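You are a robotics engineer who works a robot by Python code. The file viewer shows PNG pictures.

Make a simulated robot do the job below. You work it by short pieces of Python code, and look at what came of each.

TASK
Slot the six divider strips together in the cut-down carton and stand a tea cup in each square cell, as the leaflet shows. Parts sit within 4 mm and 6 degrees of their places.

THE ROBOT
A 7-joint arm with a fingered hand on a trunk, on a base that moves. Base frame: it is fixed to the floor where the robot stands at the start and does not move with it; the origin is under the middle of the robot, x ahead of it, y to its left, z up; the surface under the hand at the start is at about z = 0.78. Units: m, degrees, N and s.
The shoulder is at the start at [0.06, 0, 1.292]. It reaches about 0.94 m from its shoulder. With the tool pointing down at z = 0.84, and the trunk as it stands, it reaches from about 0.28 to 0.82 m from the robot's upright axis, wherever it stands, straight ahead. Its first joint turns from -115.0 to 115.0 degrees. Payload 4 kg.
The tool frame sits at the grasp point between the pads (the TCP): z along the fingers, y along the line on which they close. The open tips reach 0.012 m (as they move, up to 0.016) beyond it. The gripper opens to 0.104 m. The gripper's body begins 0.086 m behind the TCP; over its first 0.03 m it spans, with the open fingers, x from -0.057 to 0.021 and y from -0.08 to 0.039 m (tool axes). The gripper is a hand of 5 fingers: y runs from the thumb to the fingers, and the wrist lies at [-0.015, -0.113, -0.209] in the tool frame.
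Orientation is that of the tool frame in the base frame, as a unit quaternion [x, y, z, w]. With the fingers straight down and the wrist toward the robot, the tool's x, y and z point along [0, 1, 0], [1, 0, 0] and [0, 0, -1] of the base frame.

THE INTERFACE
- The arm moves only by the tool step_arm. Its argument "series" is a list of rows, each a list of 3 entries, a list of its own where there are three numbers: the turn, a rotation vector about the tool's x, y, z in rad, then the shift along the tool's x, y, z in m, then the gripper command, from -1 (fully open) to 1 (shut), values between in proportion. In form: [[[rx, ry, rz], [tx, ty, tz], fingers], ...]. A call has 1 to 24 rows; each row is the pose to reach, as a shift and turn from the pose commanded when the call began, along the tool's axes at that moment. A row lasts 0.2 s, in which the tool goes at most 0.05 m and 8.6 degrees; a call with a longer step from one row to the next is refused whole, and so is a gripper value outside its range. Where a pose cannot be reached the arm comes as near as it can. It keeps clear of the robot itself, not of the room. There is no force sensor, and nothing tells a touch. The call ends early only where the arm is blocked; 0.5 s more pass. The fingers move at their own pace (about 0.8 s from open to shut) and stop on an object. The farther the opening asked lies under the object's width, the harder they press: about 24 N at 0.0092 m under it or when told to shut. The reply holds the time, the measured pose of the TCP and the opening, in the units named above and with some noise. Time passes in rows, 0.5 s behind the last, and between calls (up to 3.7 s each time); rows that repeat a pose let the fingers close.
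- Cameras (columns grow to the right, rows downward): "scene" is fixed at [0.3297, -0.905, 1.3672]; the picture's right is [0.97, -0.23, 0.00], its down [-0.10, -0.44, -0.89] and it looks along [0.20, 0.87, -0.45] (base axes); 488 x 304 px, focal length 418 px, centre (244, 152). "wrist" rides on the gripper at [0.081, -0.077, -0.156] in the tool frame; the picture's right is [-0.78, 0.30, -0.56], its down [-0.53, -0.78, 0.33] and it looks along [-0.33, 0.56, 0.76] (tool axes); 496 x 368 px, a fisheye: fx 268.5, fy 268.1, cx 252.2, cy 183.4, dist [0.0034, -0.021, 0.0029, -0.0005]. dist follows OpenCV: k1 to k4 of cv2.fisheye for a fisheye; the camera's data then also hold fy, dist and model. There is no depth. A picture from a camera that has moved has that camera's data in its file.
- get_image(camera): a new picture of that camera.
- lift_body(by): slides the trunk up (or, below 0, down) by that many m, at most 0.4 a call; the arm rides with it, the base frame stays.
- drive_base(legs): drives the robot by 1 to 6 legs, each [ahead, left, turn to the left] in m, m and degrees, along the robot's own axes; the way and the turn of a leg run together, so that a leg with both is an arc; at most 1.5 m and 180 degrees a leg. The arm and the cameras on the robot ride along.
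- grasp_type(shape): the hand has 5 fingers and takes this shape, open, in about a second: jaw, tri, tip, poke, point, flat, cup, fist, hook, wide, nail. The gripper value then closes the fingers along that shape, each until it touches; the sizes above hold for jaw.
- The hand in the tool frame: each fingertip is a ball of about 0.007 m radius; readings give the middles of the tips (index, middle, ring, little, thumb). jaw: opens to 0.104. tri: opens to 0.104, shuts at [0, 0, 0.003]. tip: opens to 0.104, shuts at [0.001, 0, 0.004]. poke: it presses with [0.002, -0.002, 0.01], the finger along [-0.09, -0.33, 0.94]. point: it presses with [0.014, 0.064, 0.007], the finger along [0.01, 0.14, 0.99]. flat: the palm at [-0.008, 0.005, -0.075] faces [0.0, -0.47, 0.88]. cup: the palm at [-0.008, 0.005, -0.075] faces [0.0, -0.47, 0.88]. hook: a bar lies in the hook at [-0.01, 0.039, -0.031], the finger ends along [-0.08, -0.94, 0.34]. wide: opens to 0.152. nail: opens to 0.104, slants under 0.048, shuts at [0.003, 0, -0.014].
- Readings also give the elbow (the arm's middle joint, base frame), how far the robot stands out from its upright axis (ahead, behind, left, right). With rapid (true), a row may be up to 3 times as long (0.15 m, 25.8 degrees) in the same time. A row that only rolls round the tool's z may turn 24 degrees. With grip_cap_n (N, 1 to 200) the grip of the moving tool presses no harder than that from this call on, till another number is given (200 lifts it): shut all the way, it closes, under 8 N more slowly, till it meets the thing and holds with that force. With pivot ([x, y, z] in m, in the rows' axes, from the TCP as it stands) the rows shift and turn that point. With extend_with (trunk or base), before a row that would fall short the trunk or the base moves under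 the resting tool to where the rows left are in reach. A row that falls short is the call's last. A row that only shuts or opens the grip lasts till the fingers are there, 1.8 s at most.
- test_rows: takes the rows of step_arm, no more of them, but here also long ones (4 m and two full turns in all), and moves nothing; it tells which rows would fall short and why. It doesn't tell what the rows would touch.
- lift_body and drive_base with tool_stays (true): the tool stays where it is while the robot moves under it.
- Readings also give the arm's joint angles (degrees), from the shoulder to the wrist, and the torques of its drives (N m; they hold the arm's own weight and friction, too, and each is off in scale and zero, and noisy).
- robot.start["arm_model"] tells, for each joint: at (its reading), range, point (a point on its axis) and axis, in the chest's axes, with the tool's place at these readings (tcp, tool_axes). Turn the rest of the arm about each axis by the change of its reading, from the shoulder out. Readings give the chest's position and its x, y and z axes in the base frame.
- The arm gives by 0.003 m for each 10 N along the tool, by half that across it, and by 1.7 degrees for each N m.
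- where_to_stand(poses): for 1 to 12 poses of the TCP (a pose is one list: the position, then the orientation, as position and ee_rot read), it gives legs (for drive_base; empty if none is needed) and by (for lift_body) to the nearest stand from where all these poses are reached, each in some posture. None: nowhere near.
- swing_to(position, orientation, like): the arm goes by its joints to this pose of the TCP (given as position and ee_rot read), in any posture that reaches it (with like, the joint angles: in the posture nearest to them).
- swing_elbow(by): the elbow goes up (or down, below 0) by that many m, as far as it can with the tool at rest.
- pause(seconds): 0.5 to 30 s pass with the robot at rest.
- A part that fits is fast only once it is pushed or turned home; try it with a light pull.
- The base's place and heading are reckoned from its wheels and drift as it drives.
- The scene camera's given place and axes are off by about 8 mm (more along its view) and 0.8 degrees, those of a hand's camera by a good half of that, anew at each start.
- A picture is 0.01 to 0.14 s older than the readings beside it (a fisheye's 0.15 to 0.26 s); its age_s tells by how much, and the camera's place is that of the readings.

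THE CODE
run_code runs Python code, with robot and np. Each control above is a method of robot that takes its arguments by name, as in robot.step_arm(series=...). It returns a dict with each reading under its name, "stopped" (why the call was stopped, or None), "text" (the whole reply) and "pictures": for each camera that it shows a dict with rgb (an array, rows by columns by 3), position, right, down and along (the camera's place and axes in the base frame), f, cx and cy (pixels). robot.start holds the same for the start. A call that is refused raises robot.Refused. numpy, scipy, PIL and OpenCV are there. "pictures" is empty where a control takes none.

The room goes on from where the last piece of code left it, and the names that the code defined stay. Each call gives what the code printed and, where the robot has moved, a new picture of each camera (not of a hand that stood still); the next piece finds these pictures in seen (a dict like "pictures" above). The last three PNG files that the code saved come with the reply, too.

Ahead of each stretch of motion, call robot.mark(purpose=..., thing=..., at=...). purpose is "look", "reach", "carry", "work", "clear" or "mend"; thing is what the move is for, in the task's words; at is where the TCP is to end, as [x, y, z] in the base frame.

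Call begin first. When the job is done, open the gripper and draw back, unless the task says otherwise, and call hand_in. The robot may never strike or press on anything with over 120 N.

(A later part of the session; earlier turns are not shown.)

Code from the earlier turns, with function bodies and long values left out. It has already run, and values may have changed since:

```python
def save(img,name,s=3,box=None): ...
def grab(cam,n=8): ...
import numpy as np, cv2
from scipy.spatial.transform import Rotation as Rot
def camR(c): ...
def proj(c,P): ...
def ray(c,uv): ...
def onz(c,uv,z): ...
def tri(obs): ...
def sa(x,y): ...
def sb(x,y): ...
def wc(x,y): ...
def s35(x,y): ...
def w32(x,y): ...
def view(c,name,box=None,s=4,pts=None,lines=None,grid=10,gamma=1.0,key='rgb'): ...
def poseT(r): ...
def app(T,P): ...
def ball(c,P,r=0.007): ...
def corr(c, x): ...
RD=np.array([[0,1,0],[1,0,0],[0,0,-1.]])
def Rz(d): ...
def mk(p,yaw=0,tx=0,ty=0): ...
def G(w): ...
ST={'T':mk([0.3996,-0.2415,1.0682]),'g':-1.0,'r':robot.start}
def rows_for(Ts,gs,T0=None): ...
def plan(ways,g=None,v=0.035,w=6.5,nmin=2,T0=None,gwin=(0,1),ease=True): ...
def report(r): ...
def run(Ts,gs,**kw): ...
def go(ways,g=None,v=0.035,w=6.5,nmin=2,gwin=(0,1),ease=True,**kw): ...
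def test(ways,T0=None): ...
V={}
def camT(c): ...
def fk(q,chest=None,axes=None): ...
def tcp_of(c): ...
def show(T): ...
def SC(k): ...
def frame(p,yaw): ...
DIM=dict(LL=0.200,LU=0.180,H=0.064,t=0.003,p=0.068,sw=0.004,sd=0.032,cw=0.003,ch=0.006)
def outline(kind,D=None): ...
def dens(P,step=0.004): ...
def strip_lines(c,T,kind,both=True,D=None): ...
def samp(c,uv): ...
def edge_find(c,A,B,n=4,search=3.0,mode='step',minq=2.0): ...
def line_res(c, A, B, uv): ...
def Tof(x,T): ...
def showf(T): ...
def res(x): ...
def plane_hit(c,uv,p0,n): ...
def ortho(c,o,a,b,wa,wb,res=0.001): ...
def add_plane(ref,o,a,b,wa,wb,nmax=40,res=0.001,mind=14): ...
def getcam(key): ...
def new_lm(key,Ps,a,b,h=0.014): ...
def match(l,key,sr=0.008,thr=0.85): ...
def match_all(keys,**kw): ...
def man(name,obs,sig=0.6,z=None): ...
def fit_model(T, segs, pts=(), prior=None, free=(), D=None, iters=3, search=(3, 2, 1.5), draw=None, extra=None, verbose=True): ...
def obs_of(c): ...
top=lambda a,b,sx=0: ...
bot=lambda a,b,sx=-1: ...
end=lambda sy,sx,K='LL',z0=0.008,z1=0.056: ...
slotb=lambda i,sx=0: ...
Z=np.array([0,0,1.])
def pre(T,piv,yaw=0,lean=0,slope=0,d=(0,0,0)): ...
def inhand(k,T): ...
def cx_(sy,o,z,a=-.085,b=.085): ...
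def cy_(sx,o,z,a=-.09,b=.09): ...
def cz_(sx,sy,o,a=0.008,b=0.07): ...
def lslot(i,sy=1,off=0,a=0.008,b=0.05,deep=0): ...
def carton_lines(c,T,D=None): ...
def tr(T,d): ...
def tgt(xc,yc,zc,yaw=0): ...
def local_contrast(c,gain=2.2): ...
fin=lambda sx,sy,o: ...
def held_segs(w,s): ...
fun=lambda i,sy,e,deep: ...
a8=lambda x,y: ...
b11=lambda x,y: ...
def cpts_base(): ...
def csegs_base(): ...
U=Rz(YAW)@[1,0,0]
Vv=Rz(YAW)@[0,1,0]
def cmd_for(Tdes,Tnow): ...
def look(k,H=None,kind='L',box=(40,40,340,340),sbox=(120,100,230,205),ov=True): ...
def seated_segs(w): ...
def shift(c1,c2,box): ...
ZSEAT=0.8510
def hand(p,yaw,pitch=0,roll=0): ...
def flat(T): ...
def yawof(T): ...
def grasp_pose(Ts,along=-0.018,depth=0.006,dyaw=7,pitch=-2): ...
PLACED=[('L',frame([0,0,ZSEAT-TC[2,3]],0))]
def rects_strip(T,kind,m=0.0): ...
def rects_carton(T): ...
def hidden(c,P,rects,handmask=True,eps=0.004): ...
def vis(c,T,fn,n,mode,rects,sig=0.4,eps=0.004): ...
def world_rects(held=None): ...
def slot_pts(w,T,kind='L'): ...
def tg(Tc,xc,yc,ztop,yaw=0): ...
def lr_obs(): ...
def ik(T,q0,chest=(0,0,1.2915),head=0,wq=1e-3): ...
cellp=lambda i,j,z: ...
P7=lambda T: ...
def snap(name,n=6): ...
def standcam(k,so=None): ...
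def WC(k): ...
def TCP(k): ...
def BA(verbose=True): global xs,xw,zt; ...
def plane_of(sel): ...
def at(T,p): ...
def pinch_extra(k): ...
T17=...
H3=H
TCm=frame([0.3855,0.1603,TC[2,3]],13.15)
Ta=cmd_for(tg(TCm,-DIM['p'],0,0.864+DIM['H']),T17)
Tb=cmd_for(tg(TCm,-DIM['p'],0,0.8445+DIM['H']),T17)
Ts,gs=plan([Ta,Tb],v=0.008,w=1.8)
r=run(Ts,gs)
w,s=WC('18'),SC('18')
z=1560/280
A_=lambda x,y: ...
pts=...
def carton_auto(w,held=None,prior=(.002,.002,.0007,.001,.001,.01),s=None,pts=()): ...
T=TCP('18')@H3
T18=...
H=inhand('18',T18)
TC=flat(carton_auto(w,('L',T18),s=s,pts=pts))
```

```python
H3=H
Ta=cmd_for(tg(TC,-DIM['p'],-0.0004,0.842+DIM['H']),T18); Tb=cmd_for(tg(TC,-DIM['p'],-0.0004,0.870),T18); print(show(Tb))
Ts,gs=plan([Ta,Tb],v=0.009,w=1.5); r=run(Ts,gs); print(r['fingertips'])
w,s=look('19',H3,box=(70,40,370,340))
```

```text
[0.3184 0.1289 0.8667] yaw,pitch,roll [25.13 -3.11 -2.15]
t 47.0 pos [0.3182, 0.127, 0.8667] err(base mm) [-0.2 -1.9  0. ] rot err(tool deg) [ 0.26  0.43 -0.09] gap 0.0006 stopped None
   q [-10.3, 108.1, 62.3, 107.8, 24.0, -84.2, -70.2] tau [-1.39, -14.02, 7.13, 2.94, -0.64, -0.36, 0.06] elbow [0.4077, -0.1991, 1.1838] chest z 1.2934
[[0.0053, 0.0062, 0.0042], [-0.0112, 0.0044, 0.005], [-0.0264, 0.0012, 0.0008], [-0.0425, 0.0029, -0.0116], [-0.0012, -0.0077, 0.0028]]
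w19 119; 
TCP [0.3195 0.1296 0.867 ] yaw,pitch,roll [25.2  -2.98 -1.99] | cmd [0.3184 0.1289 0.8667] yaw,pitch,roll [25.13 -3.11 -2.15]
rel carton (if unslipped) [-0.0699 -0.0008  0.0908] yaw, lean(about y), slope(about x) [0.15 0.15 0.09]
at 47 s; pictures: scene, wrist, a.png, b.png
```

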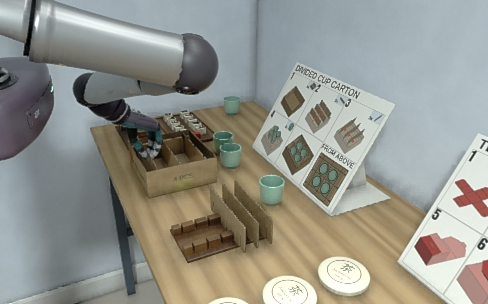

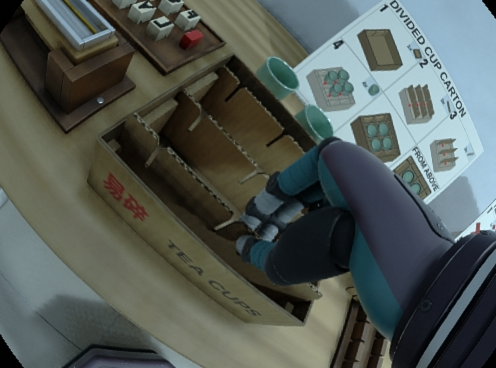

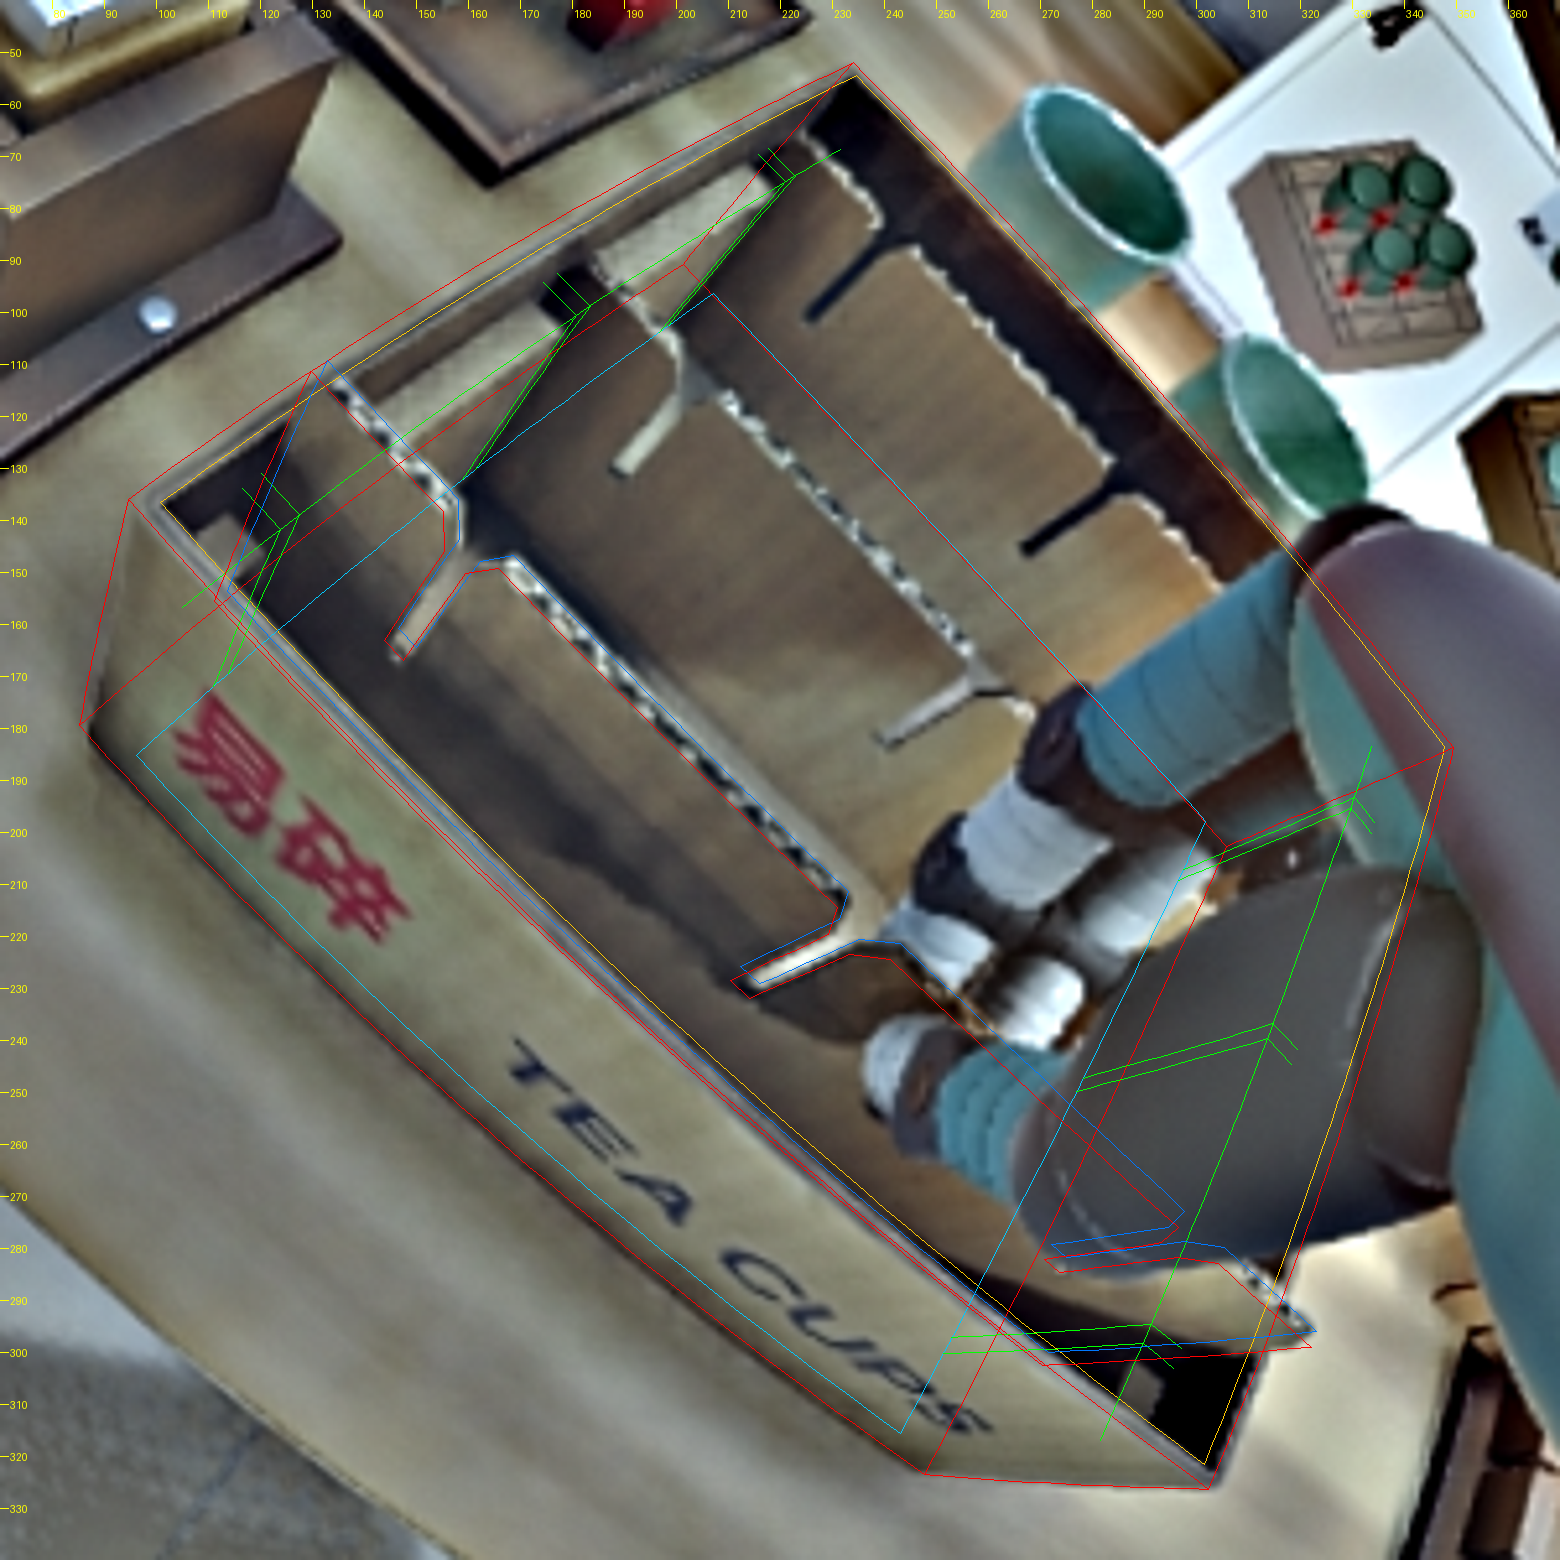

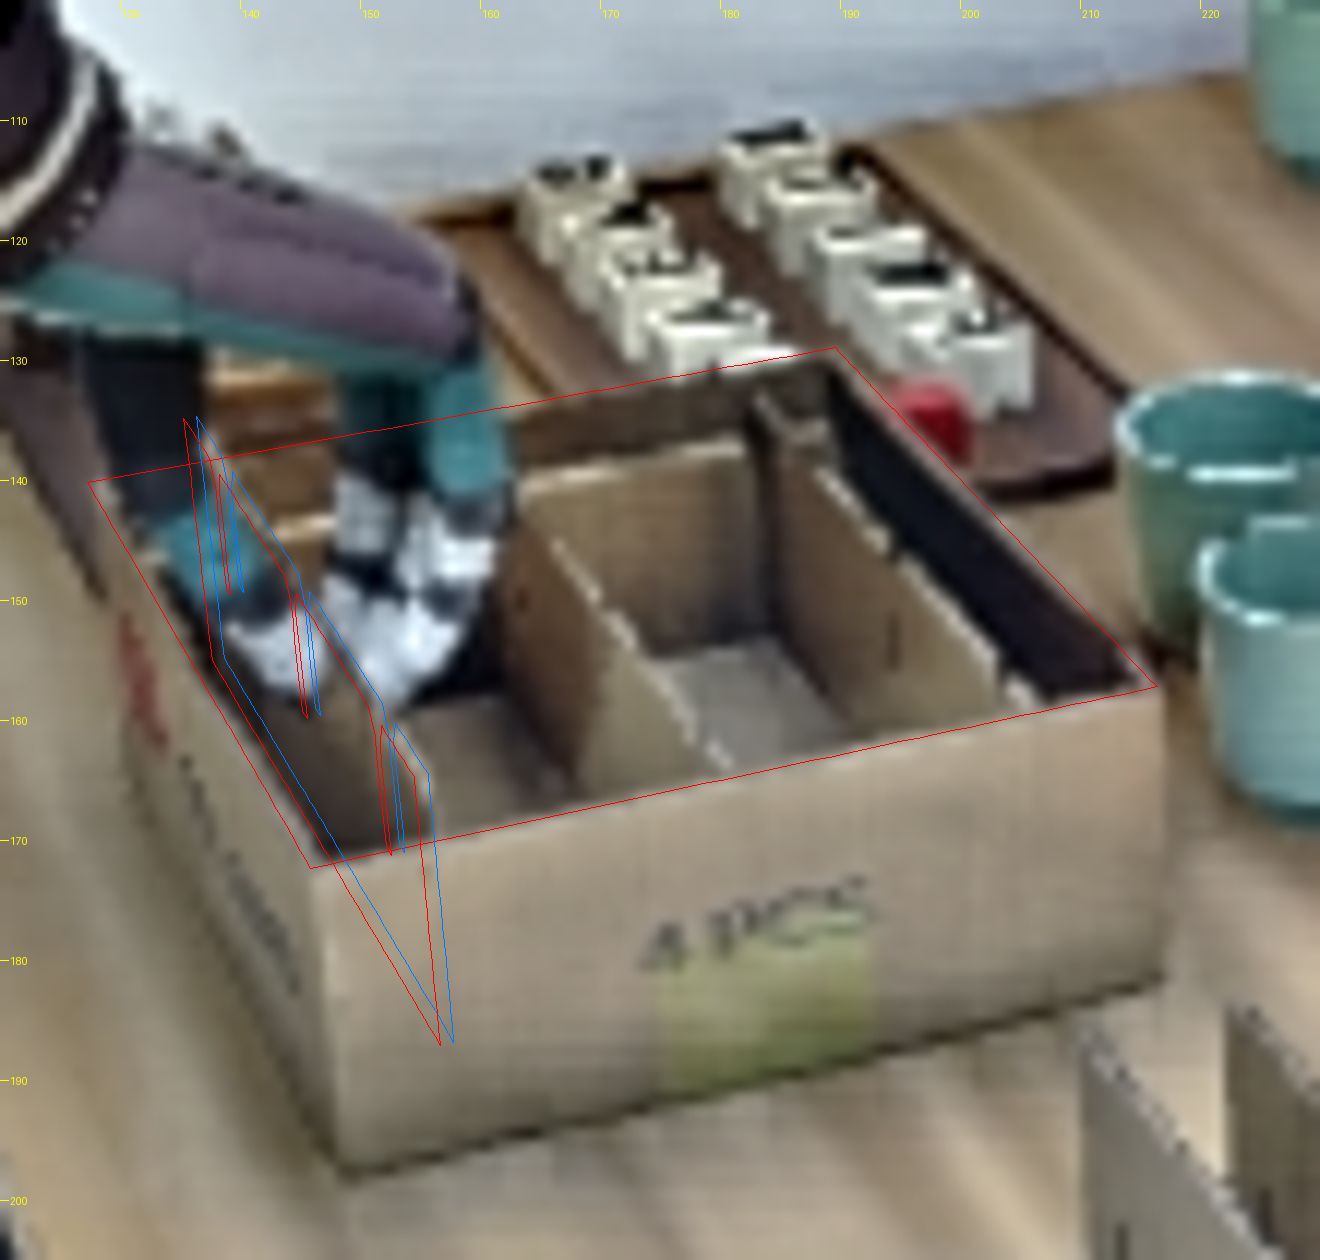

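```python
r=run([ST['T'].copy()],[G(0.009)]); print(r['fingertips'])
w,s=snap('20'); match_all(['w20']); BA(False); w,s=WC('20'),SC('20')
PLACED.append(('L',frame([-DIM['p'],0,ZSEAT-TC[2,3]],0)))
TC=flat(carton_auto(w,None,s=s))
view(local_contrast(w),'a.png',(70,40,370,340),5.2,lines=sum([strip_lines(w,TC@T_,k) for k,T_ in PLACED],[]))
# crossing strips in the rack
s0,w0,w1,w14=SC('20'),WC('0'),WC('1'),WC('14')
slotU=lambda i,sx=0:(lambda D:[sx*D['t']/2,i*D['p'],-D['H']+D['sd']])
TU=[]
for a,b in [((0.4566,-0.0583),(0.4990,-0.2355)),((0.488,-0.050),(0.5283,-0.2265)),((0.5193,-0.0445),(0.561,-0.2205))]:
    a,b=np.array(a),np.array(b); T=frame(np.r_[(a+b)/2,0.8555],np.degrees(np.arctan2(b[0]-a[0],a[1]-b[1])))
    segs=[(w0,top(.085,-.085),6,'tex'),(w1,top(.085,.0),4,'tex'),(w14,top(.085,.02),3,'tex'),(w14,end(1,-1,'LU',z1=.04),2,'step'),(w14,end(-1,-1,'LU',z1=.035),1,'step'),(w0,end(-1,-1,'LU',z1=.035),1,'step'),(w1,end(1,-1,'LU',z1=.035),1,'step'),(s0,end(-1,1,'LU'),2,'step',.6),(s0,end(1,-1,'LU',z1=.03),1,'step',.6)]
    if len(TU)<2: segs+=[(w14,top(.02,-.085),5,'tex')]
    T,D=fit_model(T,segs,prior=[.005,.005,.002,.003,.03,.03],free=[('LU',.002)]); TU.append(T)
view(local_contrast(w14),'b.png',(115,190,315,365),8,lines=sum([strip_lines(w14,T,'U',both=False) for T in TU],[]))
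```

```text
t 48.0 pos [0.3184, 0.1271, 0.8667] err(base mm) [ 0.  -1.8  0. ] rot err(tool deg) [ 0.17  0.08 -0.1 ] gap 0.0086 stopped None
   q [-10.3, 108.1, 62.3, 107.8, 24.0, -84.2, -70.2] tau [-1.01, -14.64, 7.29, 3.38, -0.49, -0.4, 0.05] elbow [0.4077, -0.1991, 1.1838] chest z 1.2934
[[0.0058, 0.0109, 0.0039], [-0.0111, 0.0105, 0.0032], [-0.0271, 0.0096, -0.0004], [-0.0432, 0.0114, -0.0118], [-0.0004, -0.0123, 0.0031]]
w20 119; 
[0.3823 0.1604 0.7819] yaw, lean(about y), slope(about x) [12.58 -0.01  0.  ] sd mm [0.61 0.25 0.68] deg [0.06 0.06 0.21] {}
  res px {0: [0.1], 1: [-0.0], 2: [0.0], 3: [-0.1], 4: [0.0], 5: [0.1], 6: [0.5], 7: [0.5], 8: [0.2], 9: [0.1], 10: [-0.0], 11: [-0.1], 12: [-0.5], 13: [-0.2], 14: [-0.2, -0.0], 15: []} rest []
[ 0.4795 -0.1451  0.8538] yaw, lean(about y), slope(about x) [12.67  1.33 -0.02] sd mm [0.35 0.4  0.91] deg [0.17 1.23 0.15] {'LU': (np.float64(183.95), np.float64(0.76))}
  res px {0: [0.0, 0.0, -0.2, 0.1, 0.0], 1: [-0.4, 0.2, 0.2, 0.2], 2: [0.0, 0.0, 0.0], 3: [0.0, 0.1], 4: [-0.1], 5: [-0.1], 6: [-0.1], 7: [0.0, 0.2], 8: [0.1], 9: [-0.1, -0.1, 0.0, -0.1, -0.1]} rest []
[ 0.5096 -0.1375  0.8548] yaw, lean(about y), slope(about x) [12.49  0.1  -0.  ] sd mm [0.47 0.37 0.9 ] deg [0.17 1.18 0.19] {'LU': (np.float64(183.58), np.float64(0.71))}
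  res px {0: [0.0, 0.1, 0.1, -0.3, -0.0, -0.5], 1: [-0.3, 0.5, 0.2, -0.0], 2: [-0.5, 0.1, -0.0], 3: [0.0, 0.0], 4: [0.0], 5: [-0.1], 6: [0.0], 7: [0.0, -0.1], 8: [0.2], 9: [-0.0, -0.0, -0.0, 0.3, -0.0]} rest []
[ 0.5408 -0.1314  0.8546] yaw, lean(about y), slope(about x) [12.64 -1.29  0.03] sd mm [0.61 0.38 0.88] deg [0.17 1.59 0.24] {'LU': (np.float64(183.28), np.float64(0.72))}
  res px {0: [0.1, 0.1, 0.1, 0.1, -0.1, 0.3], 1: [-0.1, 0.0, 0.0, 0.0], 2: [0.0, -0.1, -0.1], 3: [0.0, 0.0], 4: [0.0], 5: [-0.0], 6: [0.0], 7: [-0.2, -0.3], 8: [0.0]} rest []
at 48 s; pictures: scene, wrist, a.png, b.png
```

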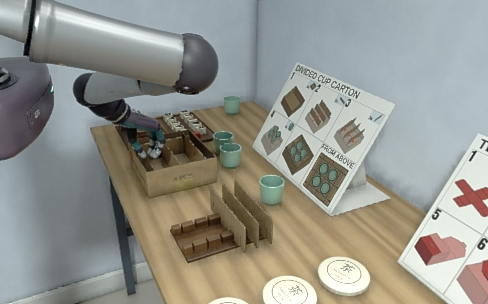

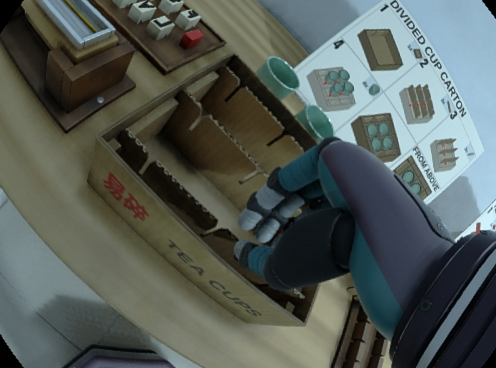

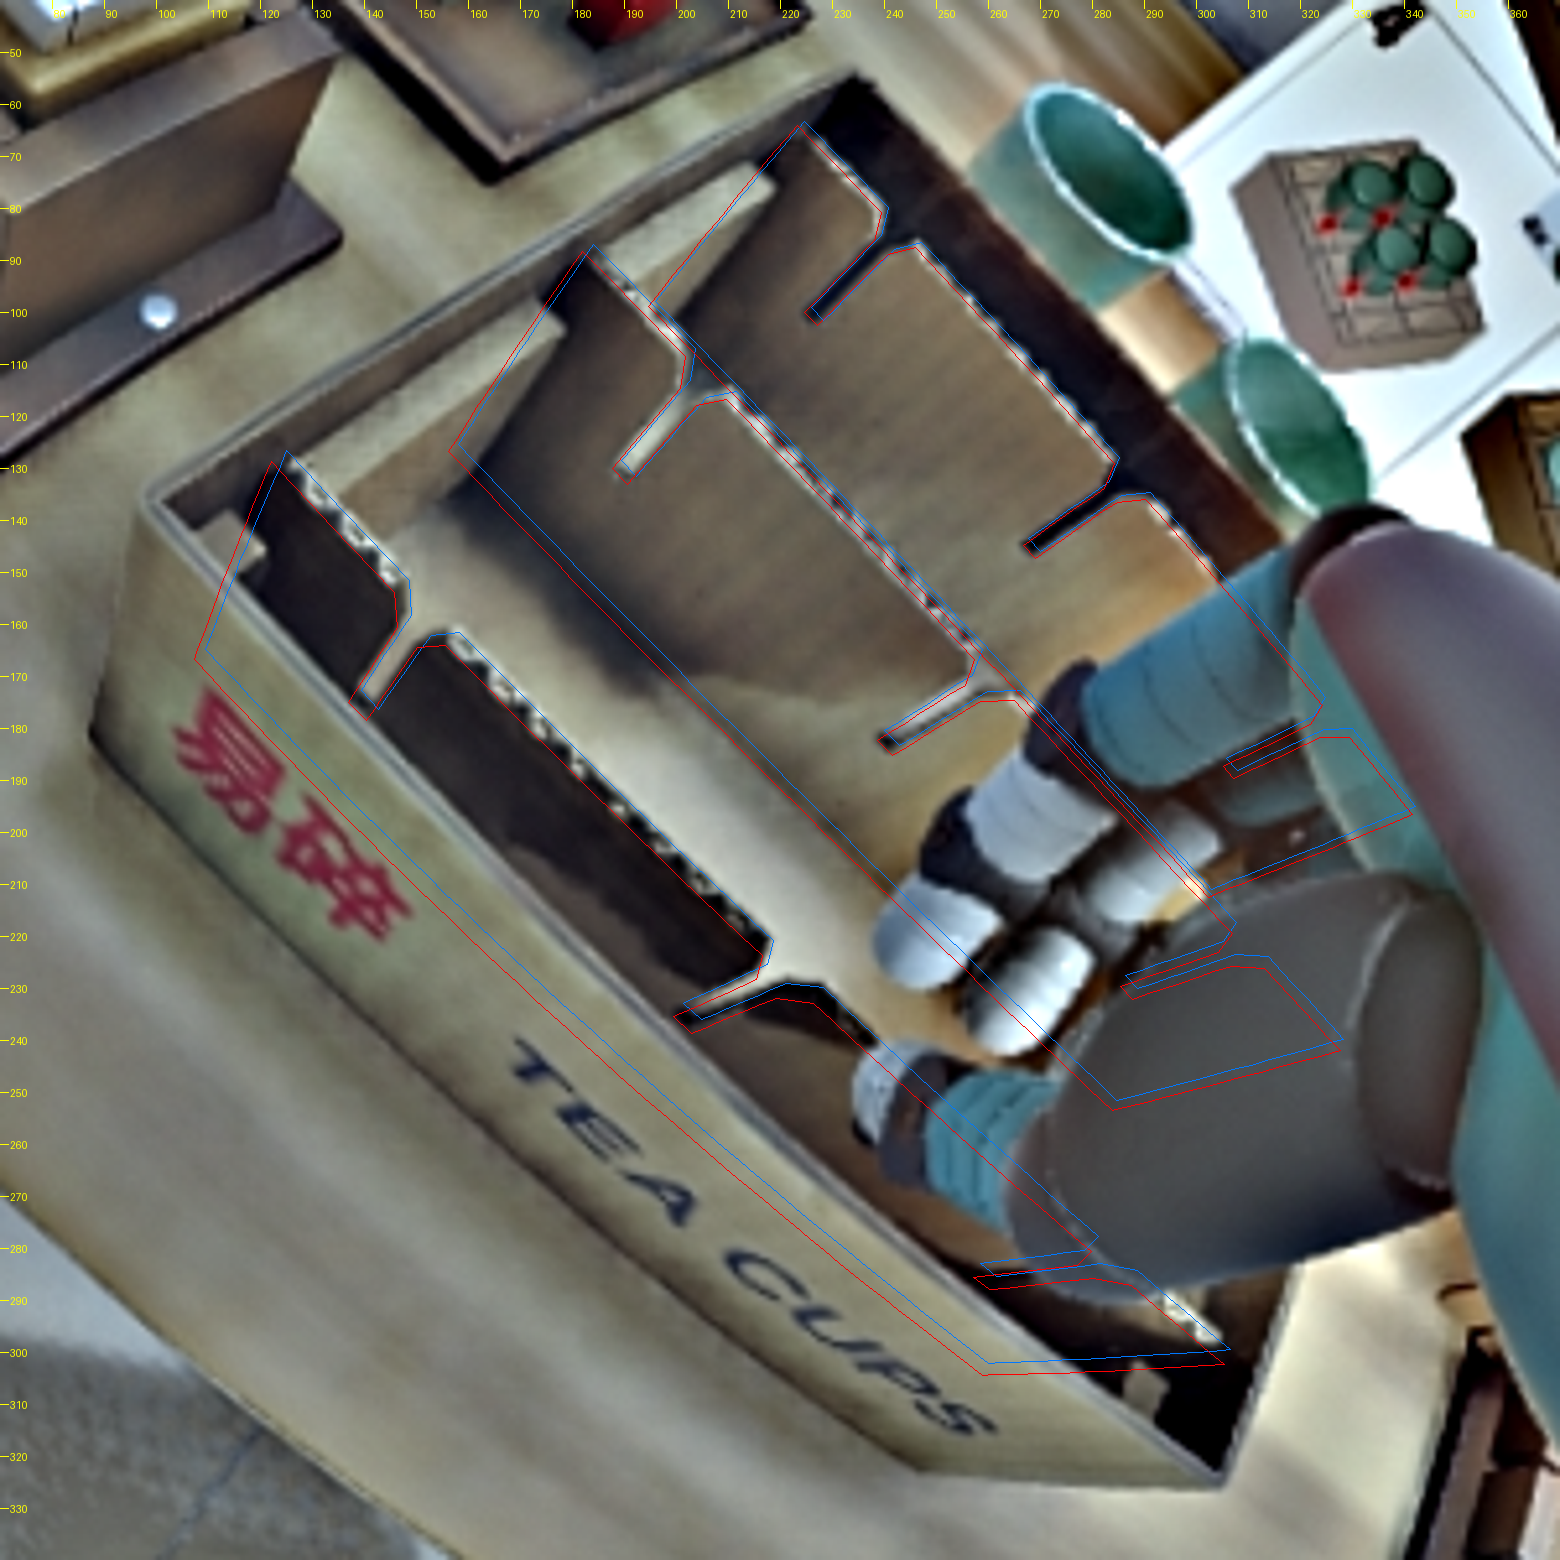

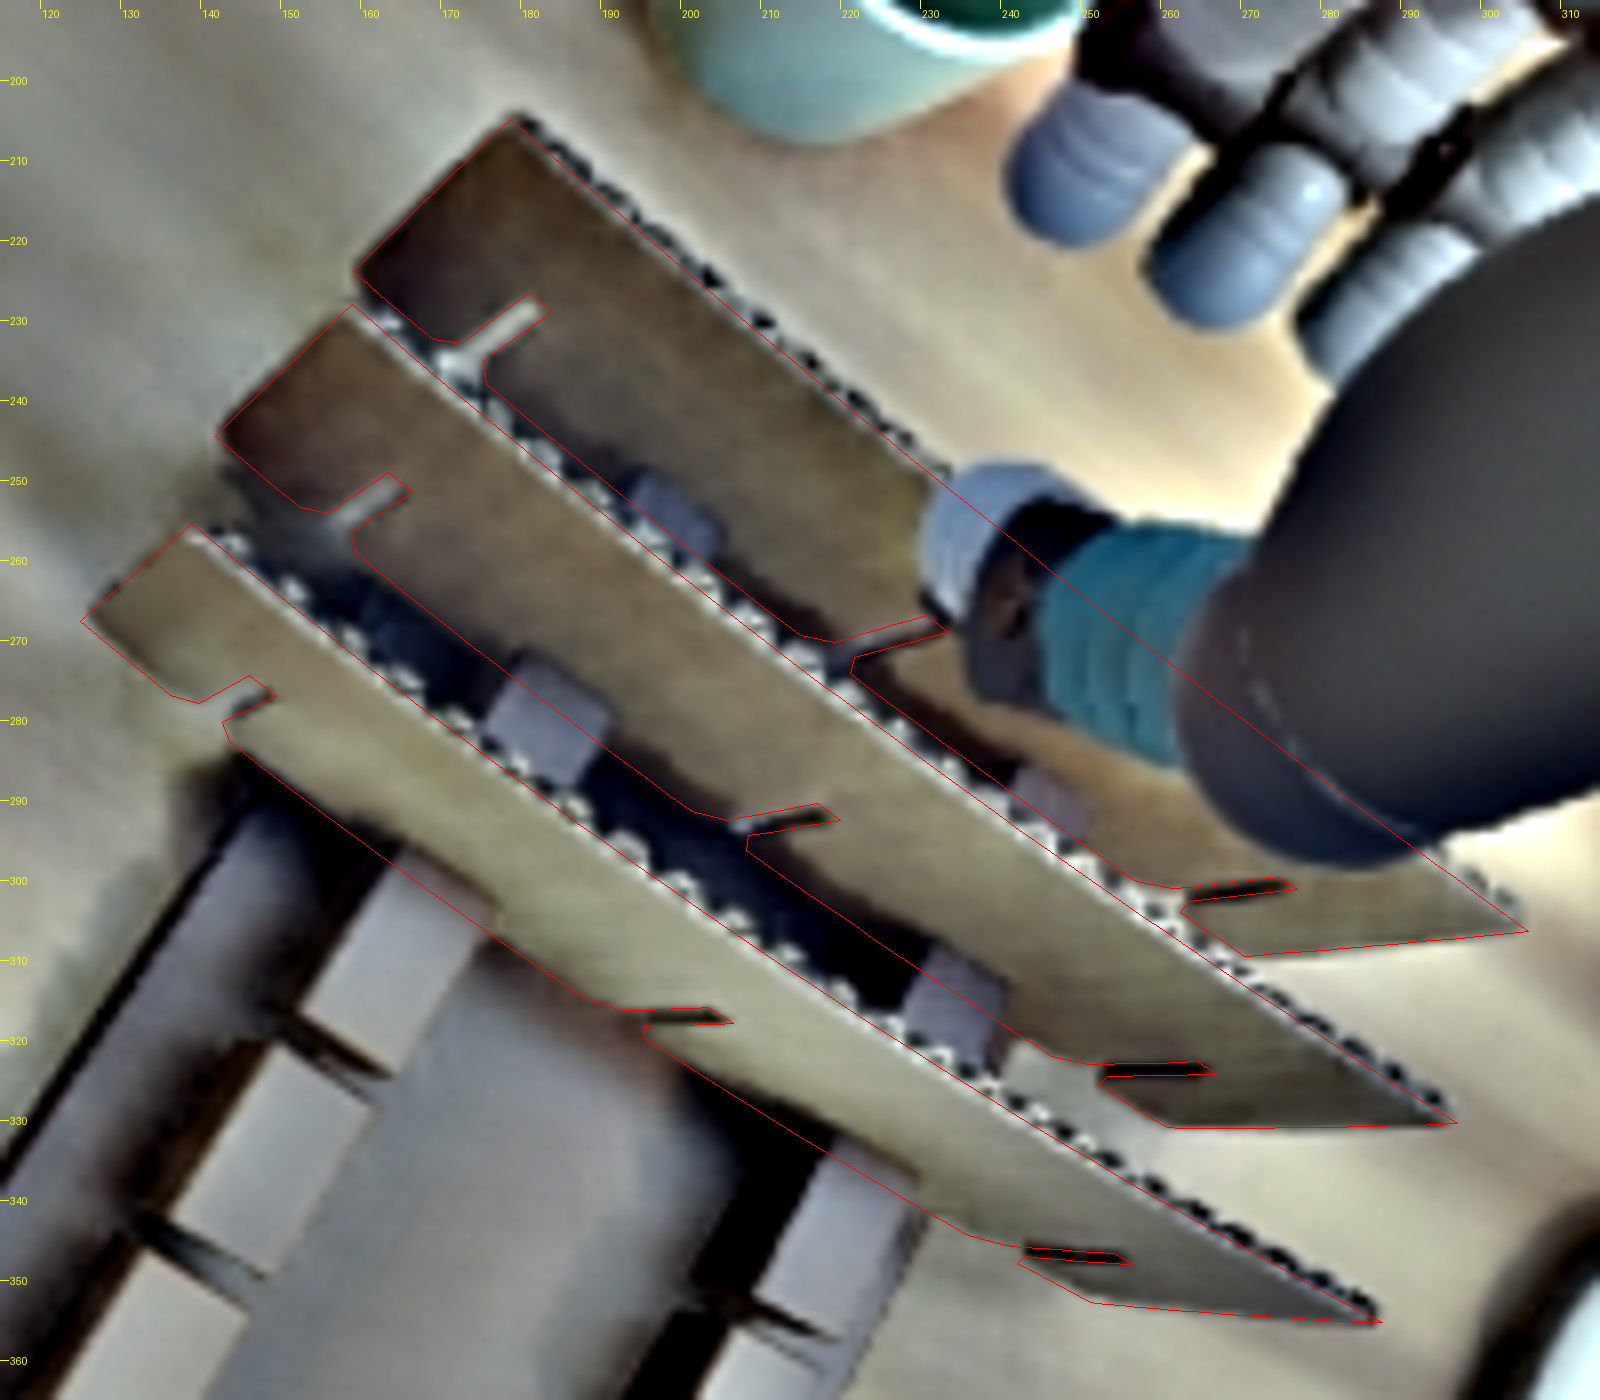

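```python
DIM['LU']=0.183
for kind,Tr_ in PLACED: Tr_[2,3]=ZSEAT-TC[2,3]
OFF=np.array([0.0006,0.0005,-0.0005])
Tg=grasp_pose(TU[0],depth=0.007,dyaw=6,pitch=-4); T0=ST['T'].copy(); print(show(Tg))
robot.mark(purpose='reach',thing='first crossing divider strip',at=[float(a) for a in Tg[:3,3]])
r=go([tr(T0,0.028*Z+0.003*U),hand(0.5*T0[:3,3]+0.5*Tg[:3,3]+0.058*Z,22,-3.5,-1),tr(Tg,0.035*Z)],g=G(0.0124),v=0.04,gwin=(0.3,0.35)); print(r['fingertips'])
w,s=snap('21'); match_all(['w21']); BA(False); w,s=WC('21'),SC('21'); print(show(TCP('21')),'|',show(ST['T']))
def refit_rack(k,T):
    w,s=WC(k),SC(k)
    T2,_=fit_model(T,[(w,top(.085,.0),5,'tex'),(w,end(1,-1,'LU',z1=.05),3,'step'),(WC('14'),top(.085,.02),3,'tex',.8),(WC('0'),top(.085,-.085),6,'tex',.8),(WC('14'),end(-1,-1,'LU',z1=.035),1,'step',.8)],prior=[.002,.002,.001,.002,.015,.01]); return T2
TU[0]=refit_rack('21',TU[0])
view(local_contrast(w,1.5),'a.png',(80,100,340,330),6,lines=strip_lines(w,TU[0],'U')+strip_lines(w,TU[1],'U',both=False)); view(local_contrast(s,1.5),'b.png',(120,110,290,270),9)
```

```text
[ 0.4836 -0.163   0.8473] yaw,pitch,roll [18.67 -4.    0.  ]
t 51.9 pos [0.4846, -0.1659, 0.8822] err(base mm) [ 1.  -2.9 -0.1] rot err(tool deg) [0.   0.33 0.04] gap 0.0137 stopped None
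   q [42.9, 89.5, 46.1, 118.3, 11.4, -46.5, -78.1] tau [-1.42, -14.07, 6.64, 2.34, -0.21, -0.35, 0.11] elbow [0.3328, -0.4955, 1.298] chest z 1.2953
[[0.0068, 0.0127, 0.0039], [-0.0107, 0.0131, 0.0037], [-0.0268, 0.0141, -0.0004], [-0.0429, 0.016, -0.0122], [-0.0001, -0.0148, 0.0031]]
w21 67; 
[ 0.4846 -0.1645  0.882 ] yaw,pitch,roll [18.6  -4.04  0.21] | [ 0.4836 -0.163   0.8823] yaw,pitch,roll [18.67 -4.    0.  ]
[ 0.4794 -0.145   0.8541] yaw, lean(about y), slope(about x) [12.58  1.3  -0.02] sd mm [0.44 0.35 0.83] deg [0.11 0.79 0.26] {}
  res px {0: [-0.3, 0.3, -0.1, 0.2, -0.2], 1: [0.1, -0.0, -0.0], 2: [0.1, 0.3, 0.0], 3: [0.1, 0.0, -0.1, 0.2, 0.0], 4: [-0.1]} rest []
at 52 s; pictures: scene, wrist, a.png, b.png
```

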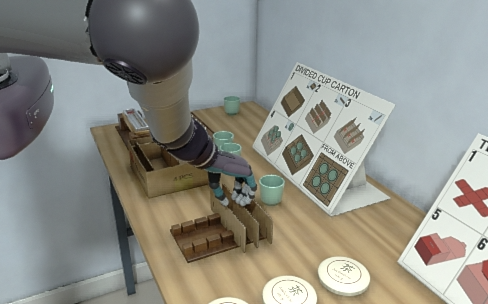

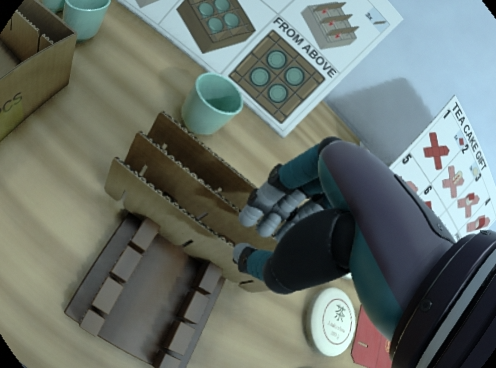

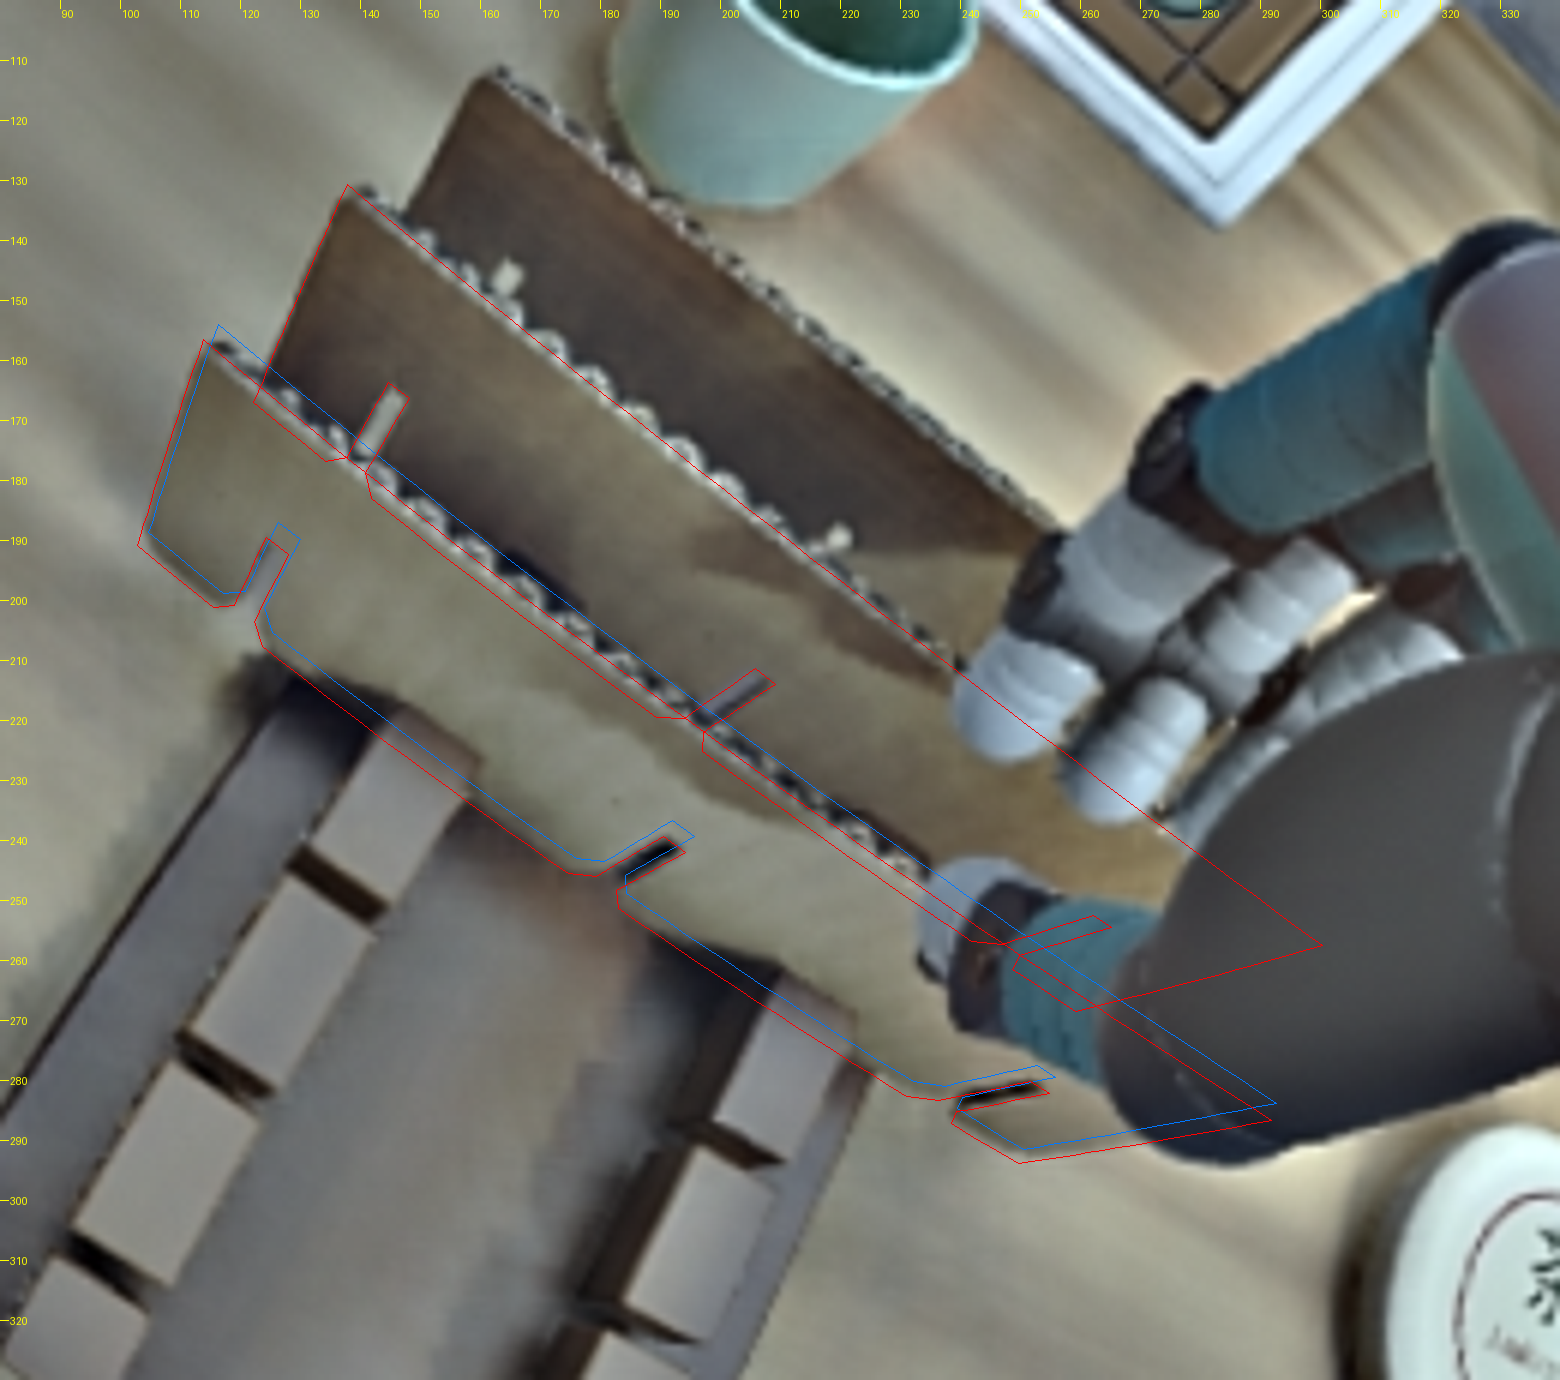

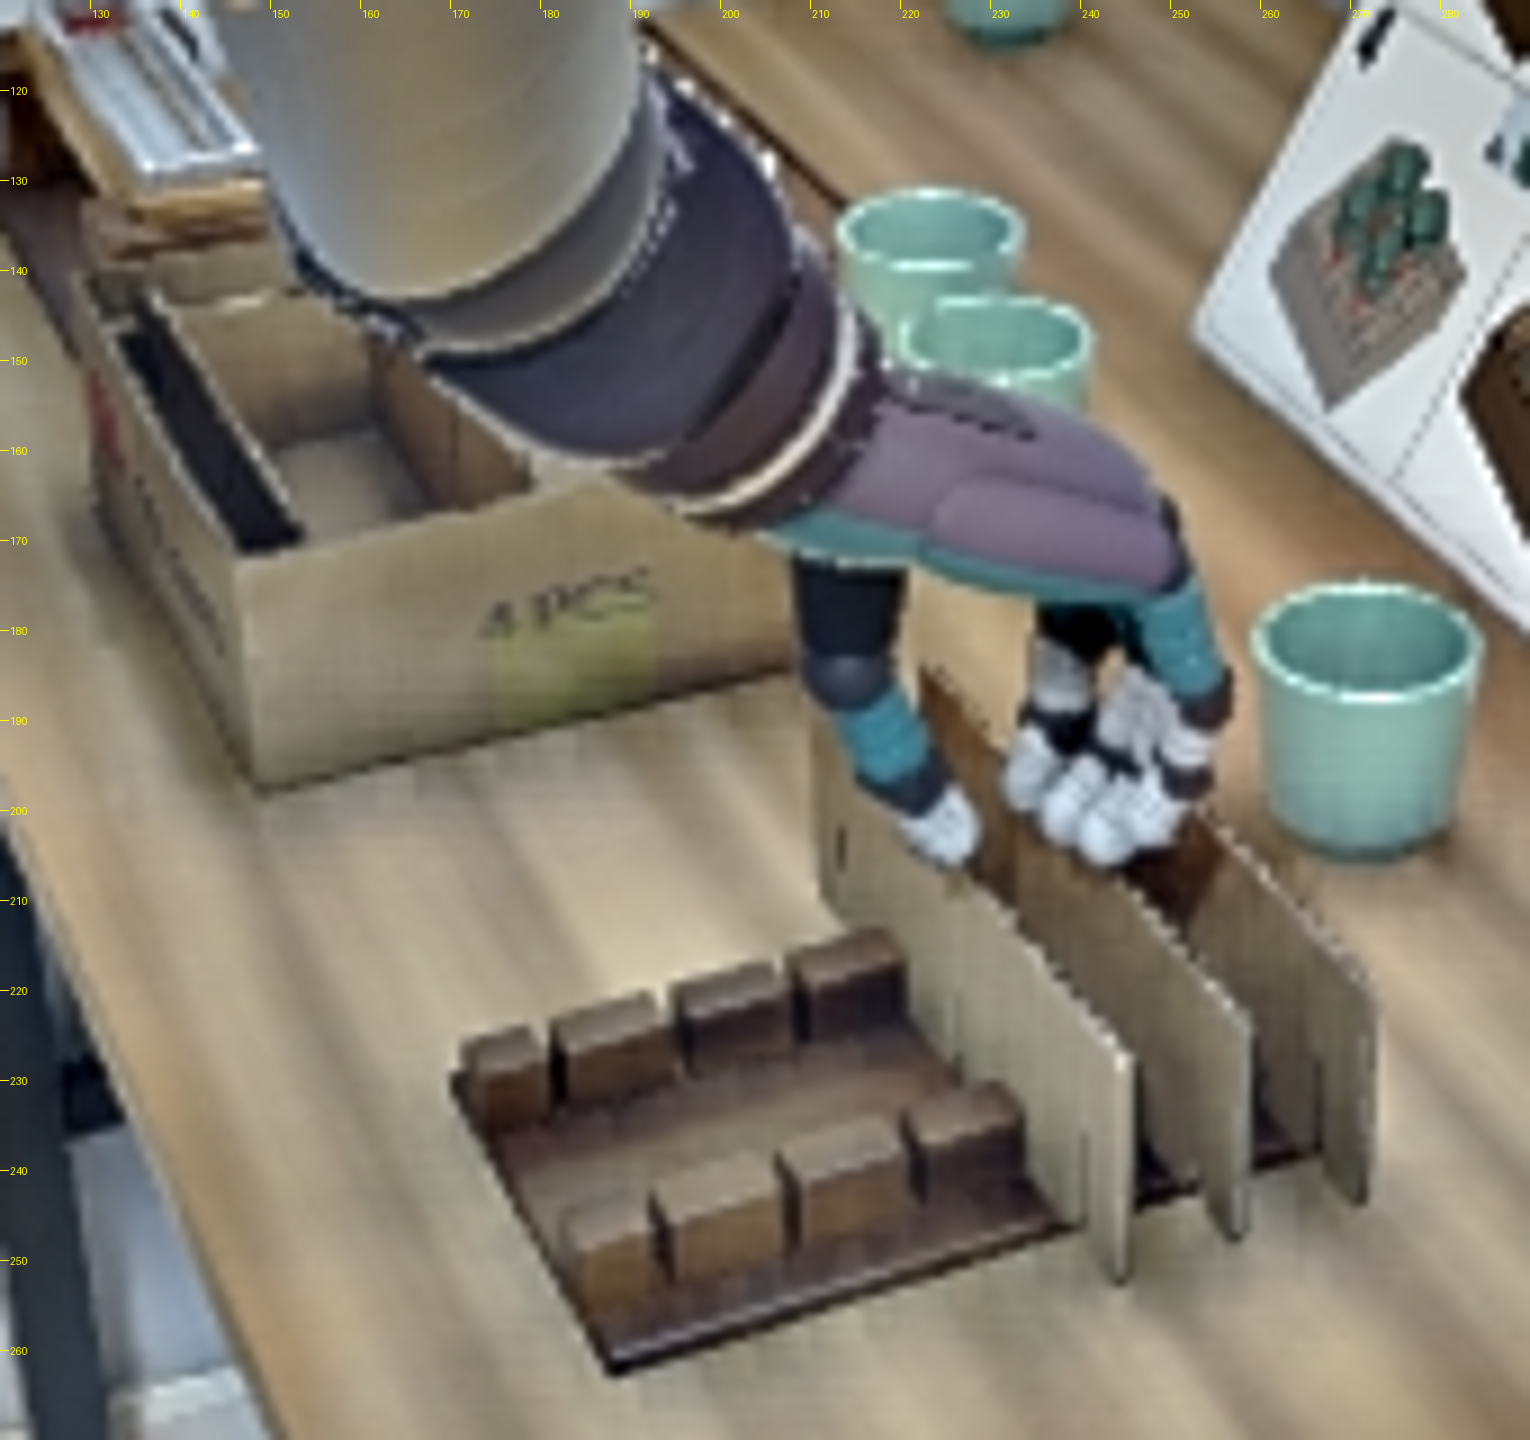

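```python
def pick_rack(k,T,k2):
    Tg=hand(app(flat(T),[-0.0003,-0.018,-0.0075])[0],yawof(T)+6,-4); Tc=Tg@np.linalg.inv(TCP(k))@ST['T']
    Ts,gs=plan([tr(Tc,0.02*Z),Tc],v=0.014); Ts+=[Ts[-1]]; gs+=[1.0]
    r=run(Ts,gs,grip_cap_n=12); print(r['fingertips'])
    return Tg
Tg=pick_rack('21',TU[0],'22')
snap('22')
robot.mark(purpose='carry',thing='first crossing divider strip',at=[0.40,0.165,0.85])
T0=ST['T'].copy()
r=go([tr(T0,0.035*Z),tr(T0,0.088*Z+0.015*Vv-0.005*U)],v=0.024); print(r['fingertips'])
w,s=snap('23'); match_all(['w23']); BA(False); w,s=WC('23'),SC('23')
F=np.eye(4); F[:3,:3]=RD
def Hguess(yaw=-10.5,lean=4,slope=-1,p=(0.0025,0.0175,0.0075)):
    T=np.eye(4); T[:3,:3]=Rot.from_euler('ZYX',[yaw,lean,slope],degrees=True).as_matrix(); T[:3,3]=p; return np.linalg.inv(F)@T
T=TCP('23')@Hguess()
view(local_contrast(w,1.5),'a.png',(90,100,340,320),6.2,lines=strip_lines(w,T,'U')); view(local_contrast(s,1.5),'b.png',(170,120,290,270),9,lines=strip_lines(s,T,'U'))
```

```text
t 54.2 pos [0.4832, -0.1617, 0.8461] err(base mm) [ 1.1 -0.6 -0.9] rot err(tool deg) [ 0.29  0.02 -0.17] gap 0.001 stopped None
   q [41.9, 94.8, 44.2, 114.6, 7.8, -47.3, -78.1] tau [-1.16, -14.4, 6.57, 3.05, -0.33, -0.13, 0.08] elbow [0.3386, -0.4912, 1.2646] chest z 1.2931
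[[0.0057, 0.0059, 0.0035], [-0.0109, 0.0047, 0.0042], [-0.0285, 0.0029, 0.0008], [-0.0433, 0.0034, -0.0117], [0.0, -0.0072, 0.0021]]
t 55.9 pos [0.4739, -0.1484, 0.9341] err(base mm) [ 0.2 -0.7 -0.9] rot err(tool deg) [ 0.22 -0.07 -0.11] gap 0.0 stopped None
   q [41.4, 82.3, 51.4, 125.2, 20.4, -50.2, -79.1] tau [-1.48, -14.6, 6.75, 2.14, -0.25, -0.33, 0.07] elbow [0.3401, -0.4842, 1.3399] chest z 1.293
[[0.0065, 0.006, 0.004], [-0.0109, 0.0047, 0.0042], [-0.0277, 0.0032, 0.0009], [-0.043, 0.0016, -0.0118], [0.0016, -0.008, 0.0023]]
w23 82;
at 56 s; pictures: scene, wrist, a.png, b.png
```

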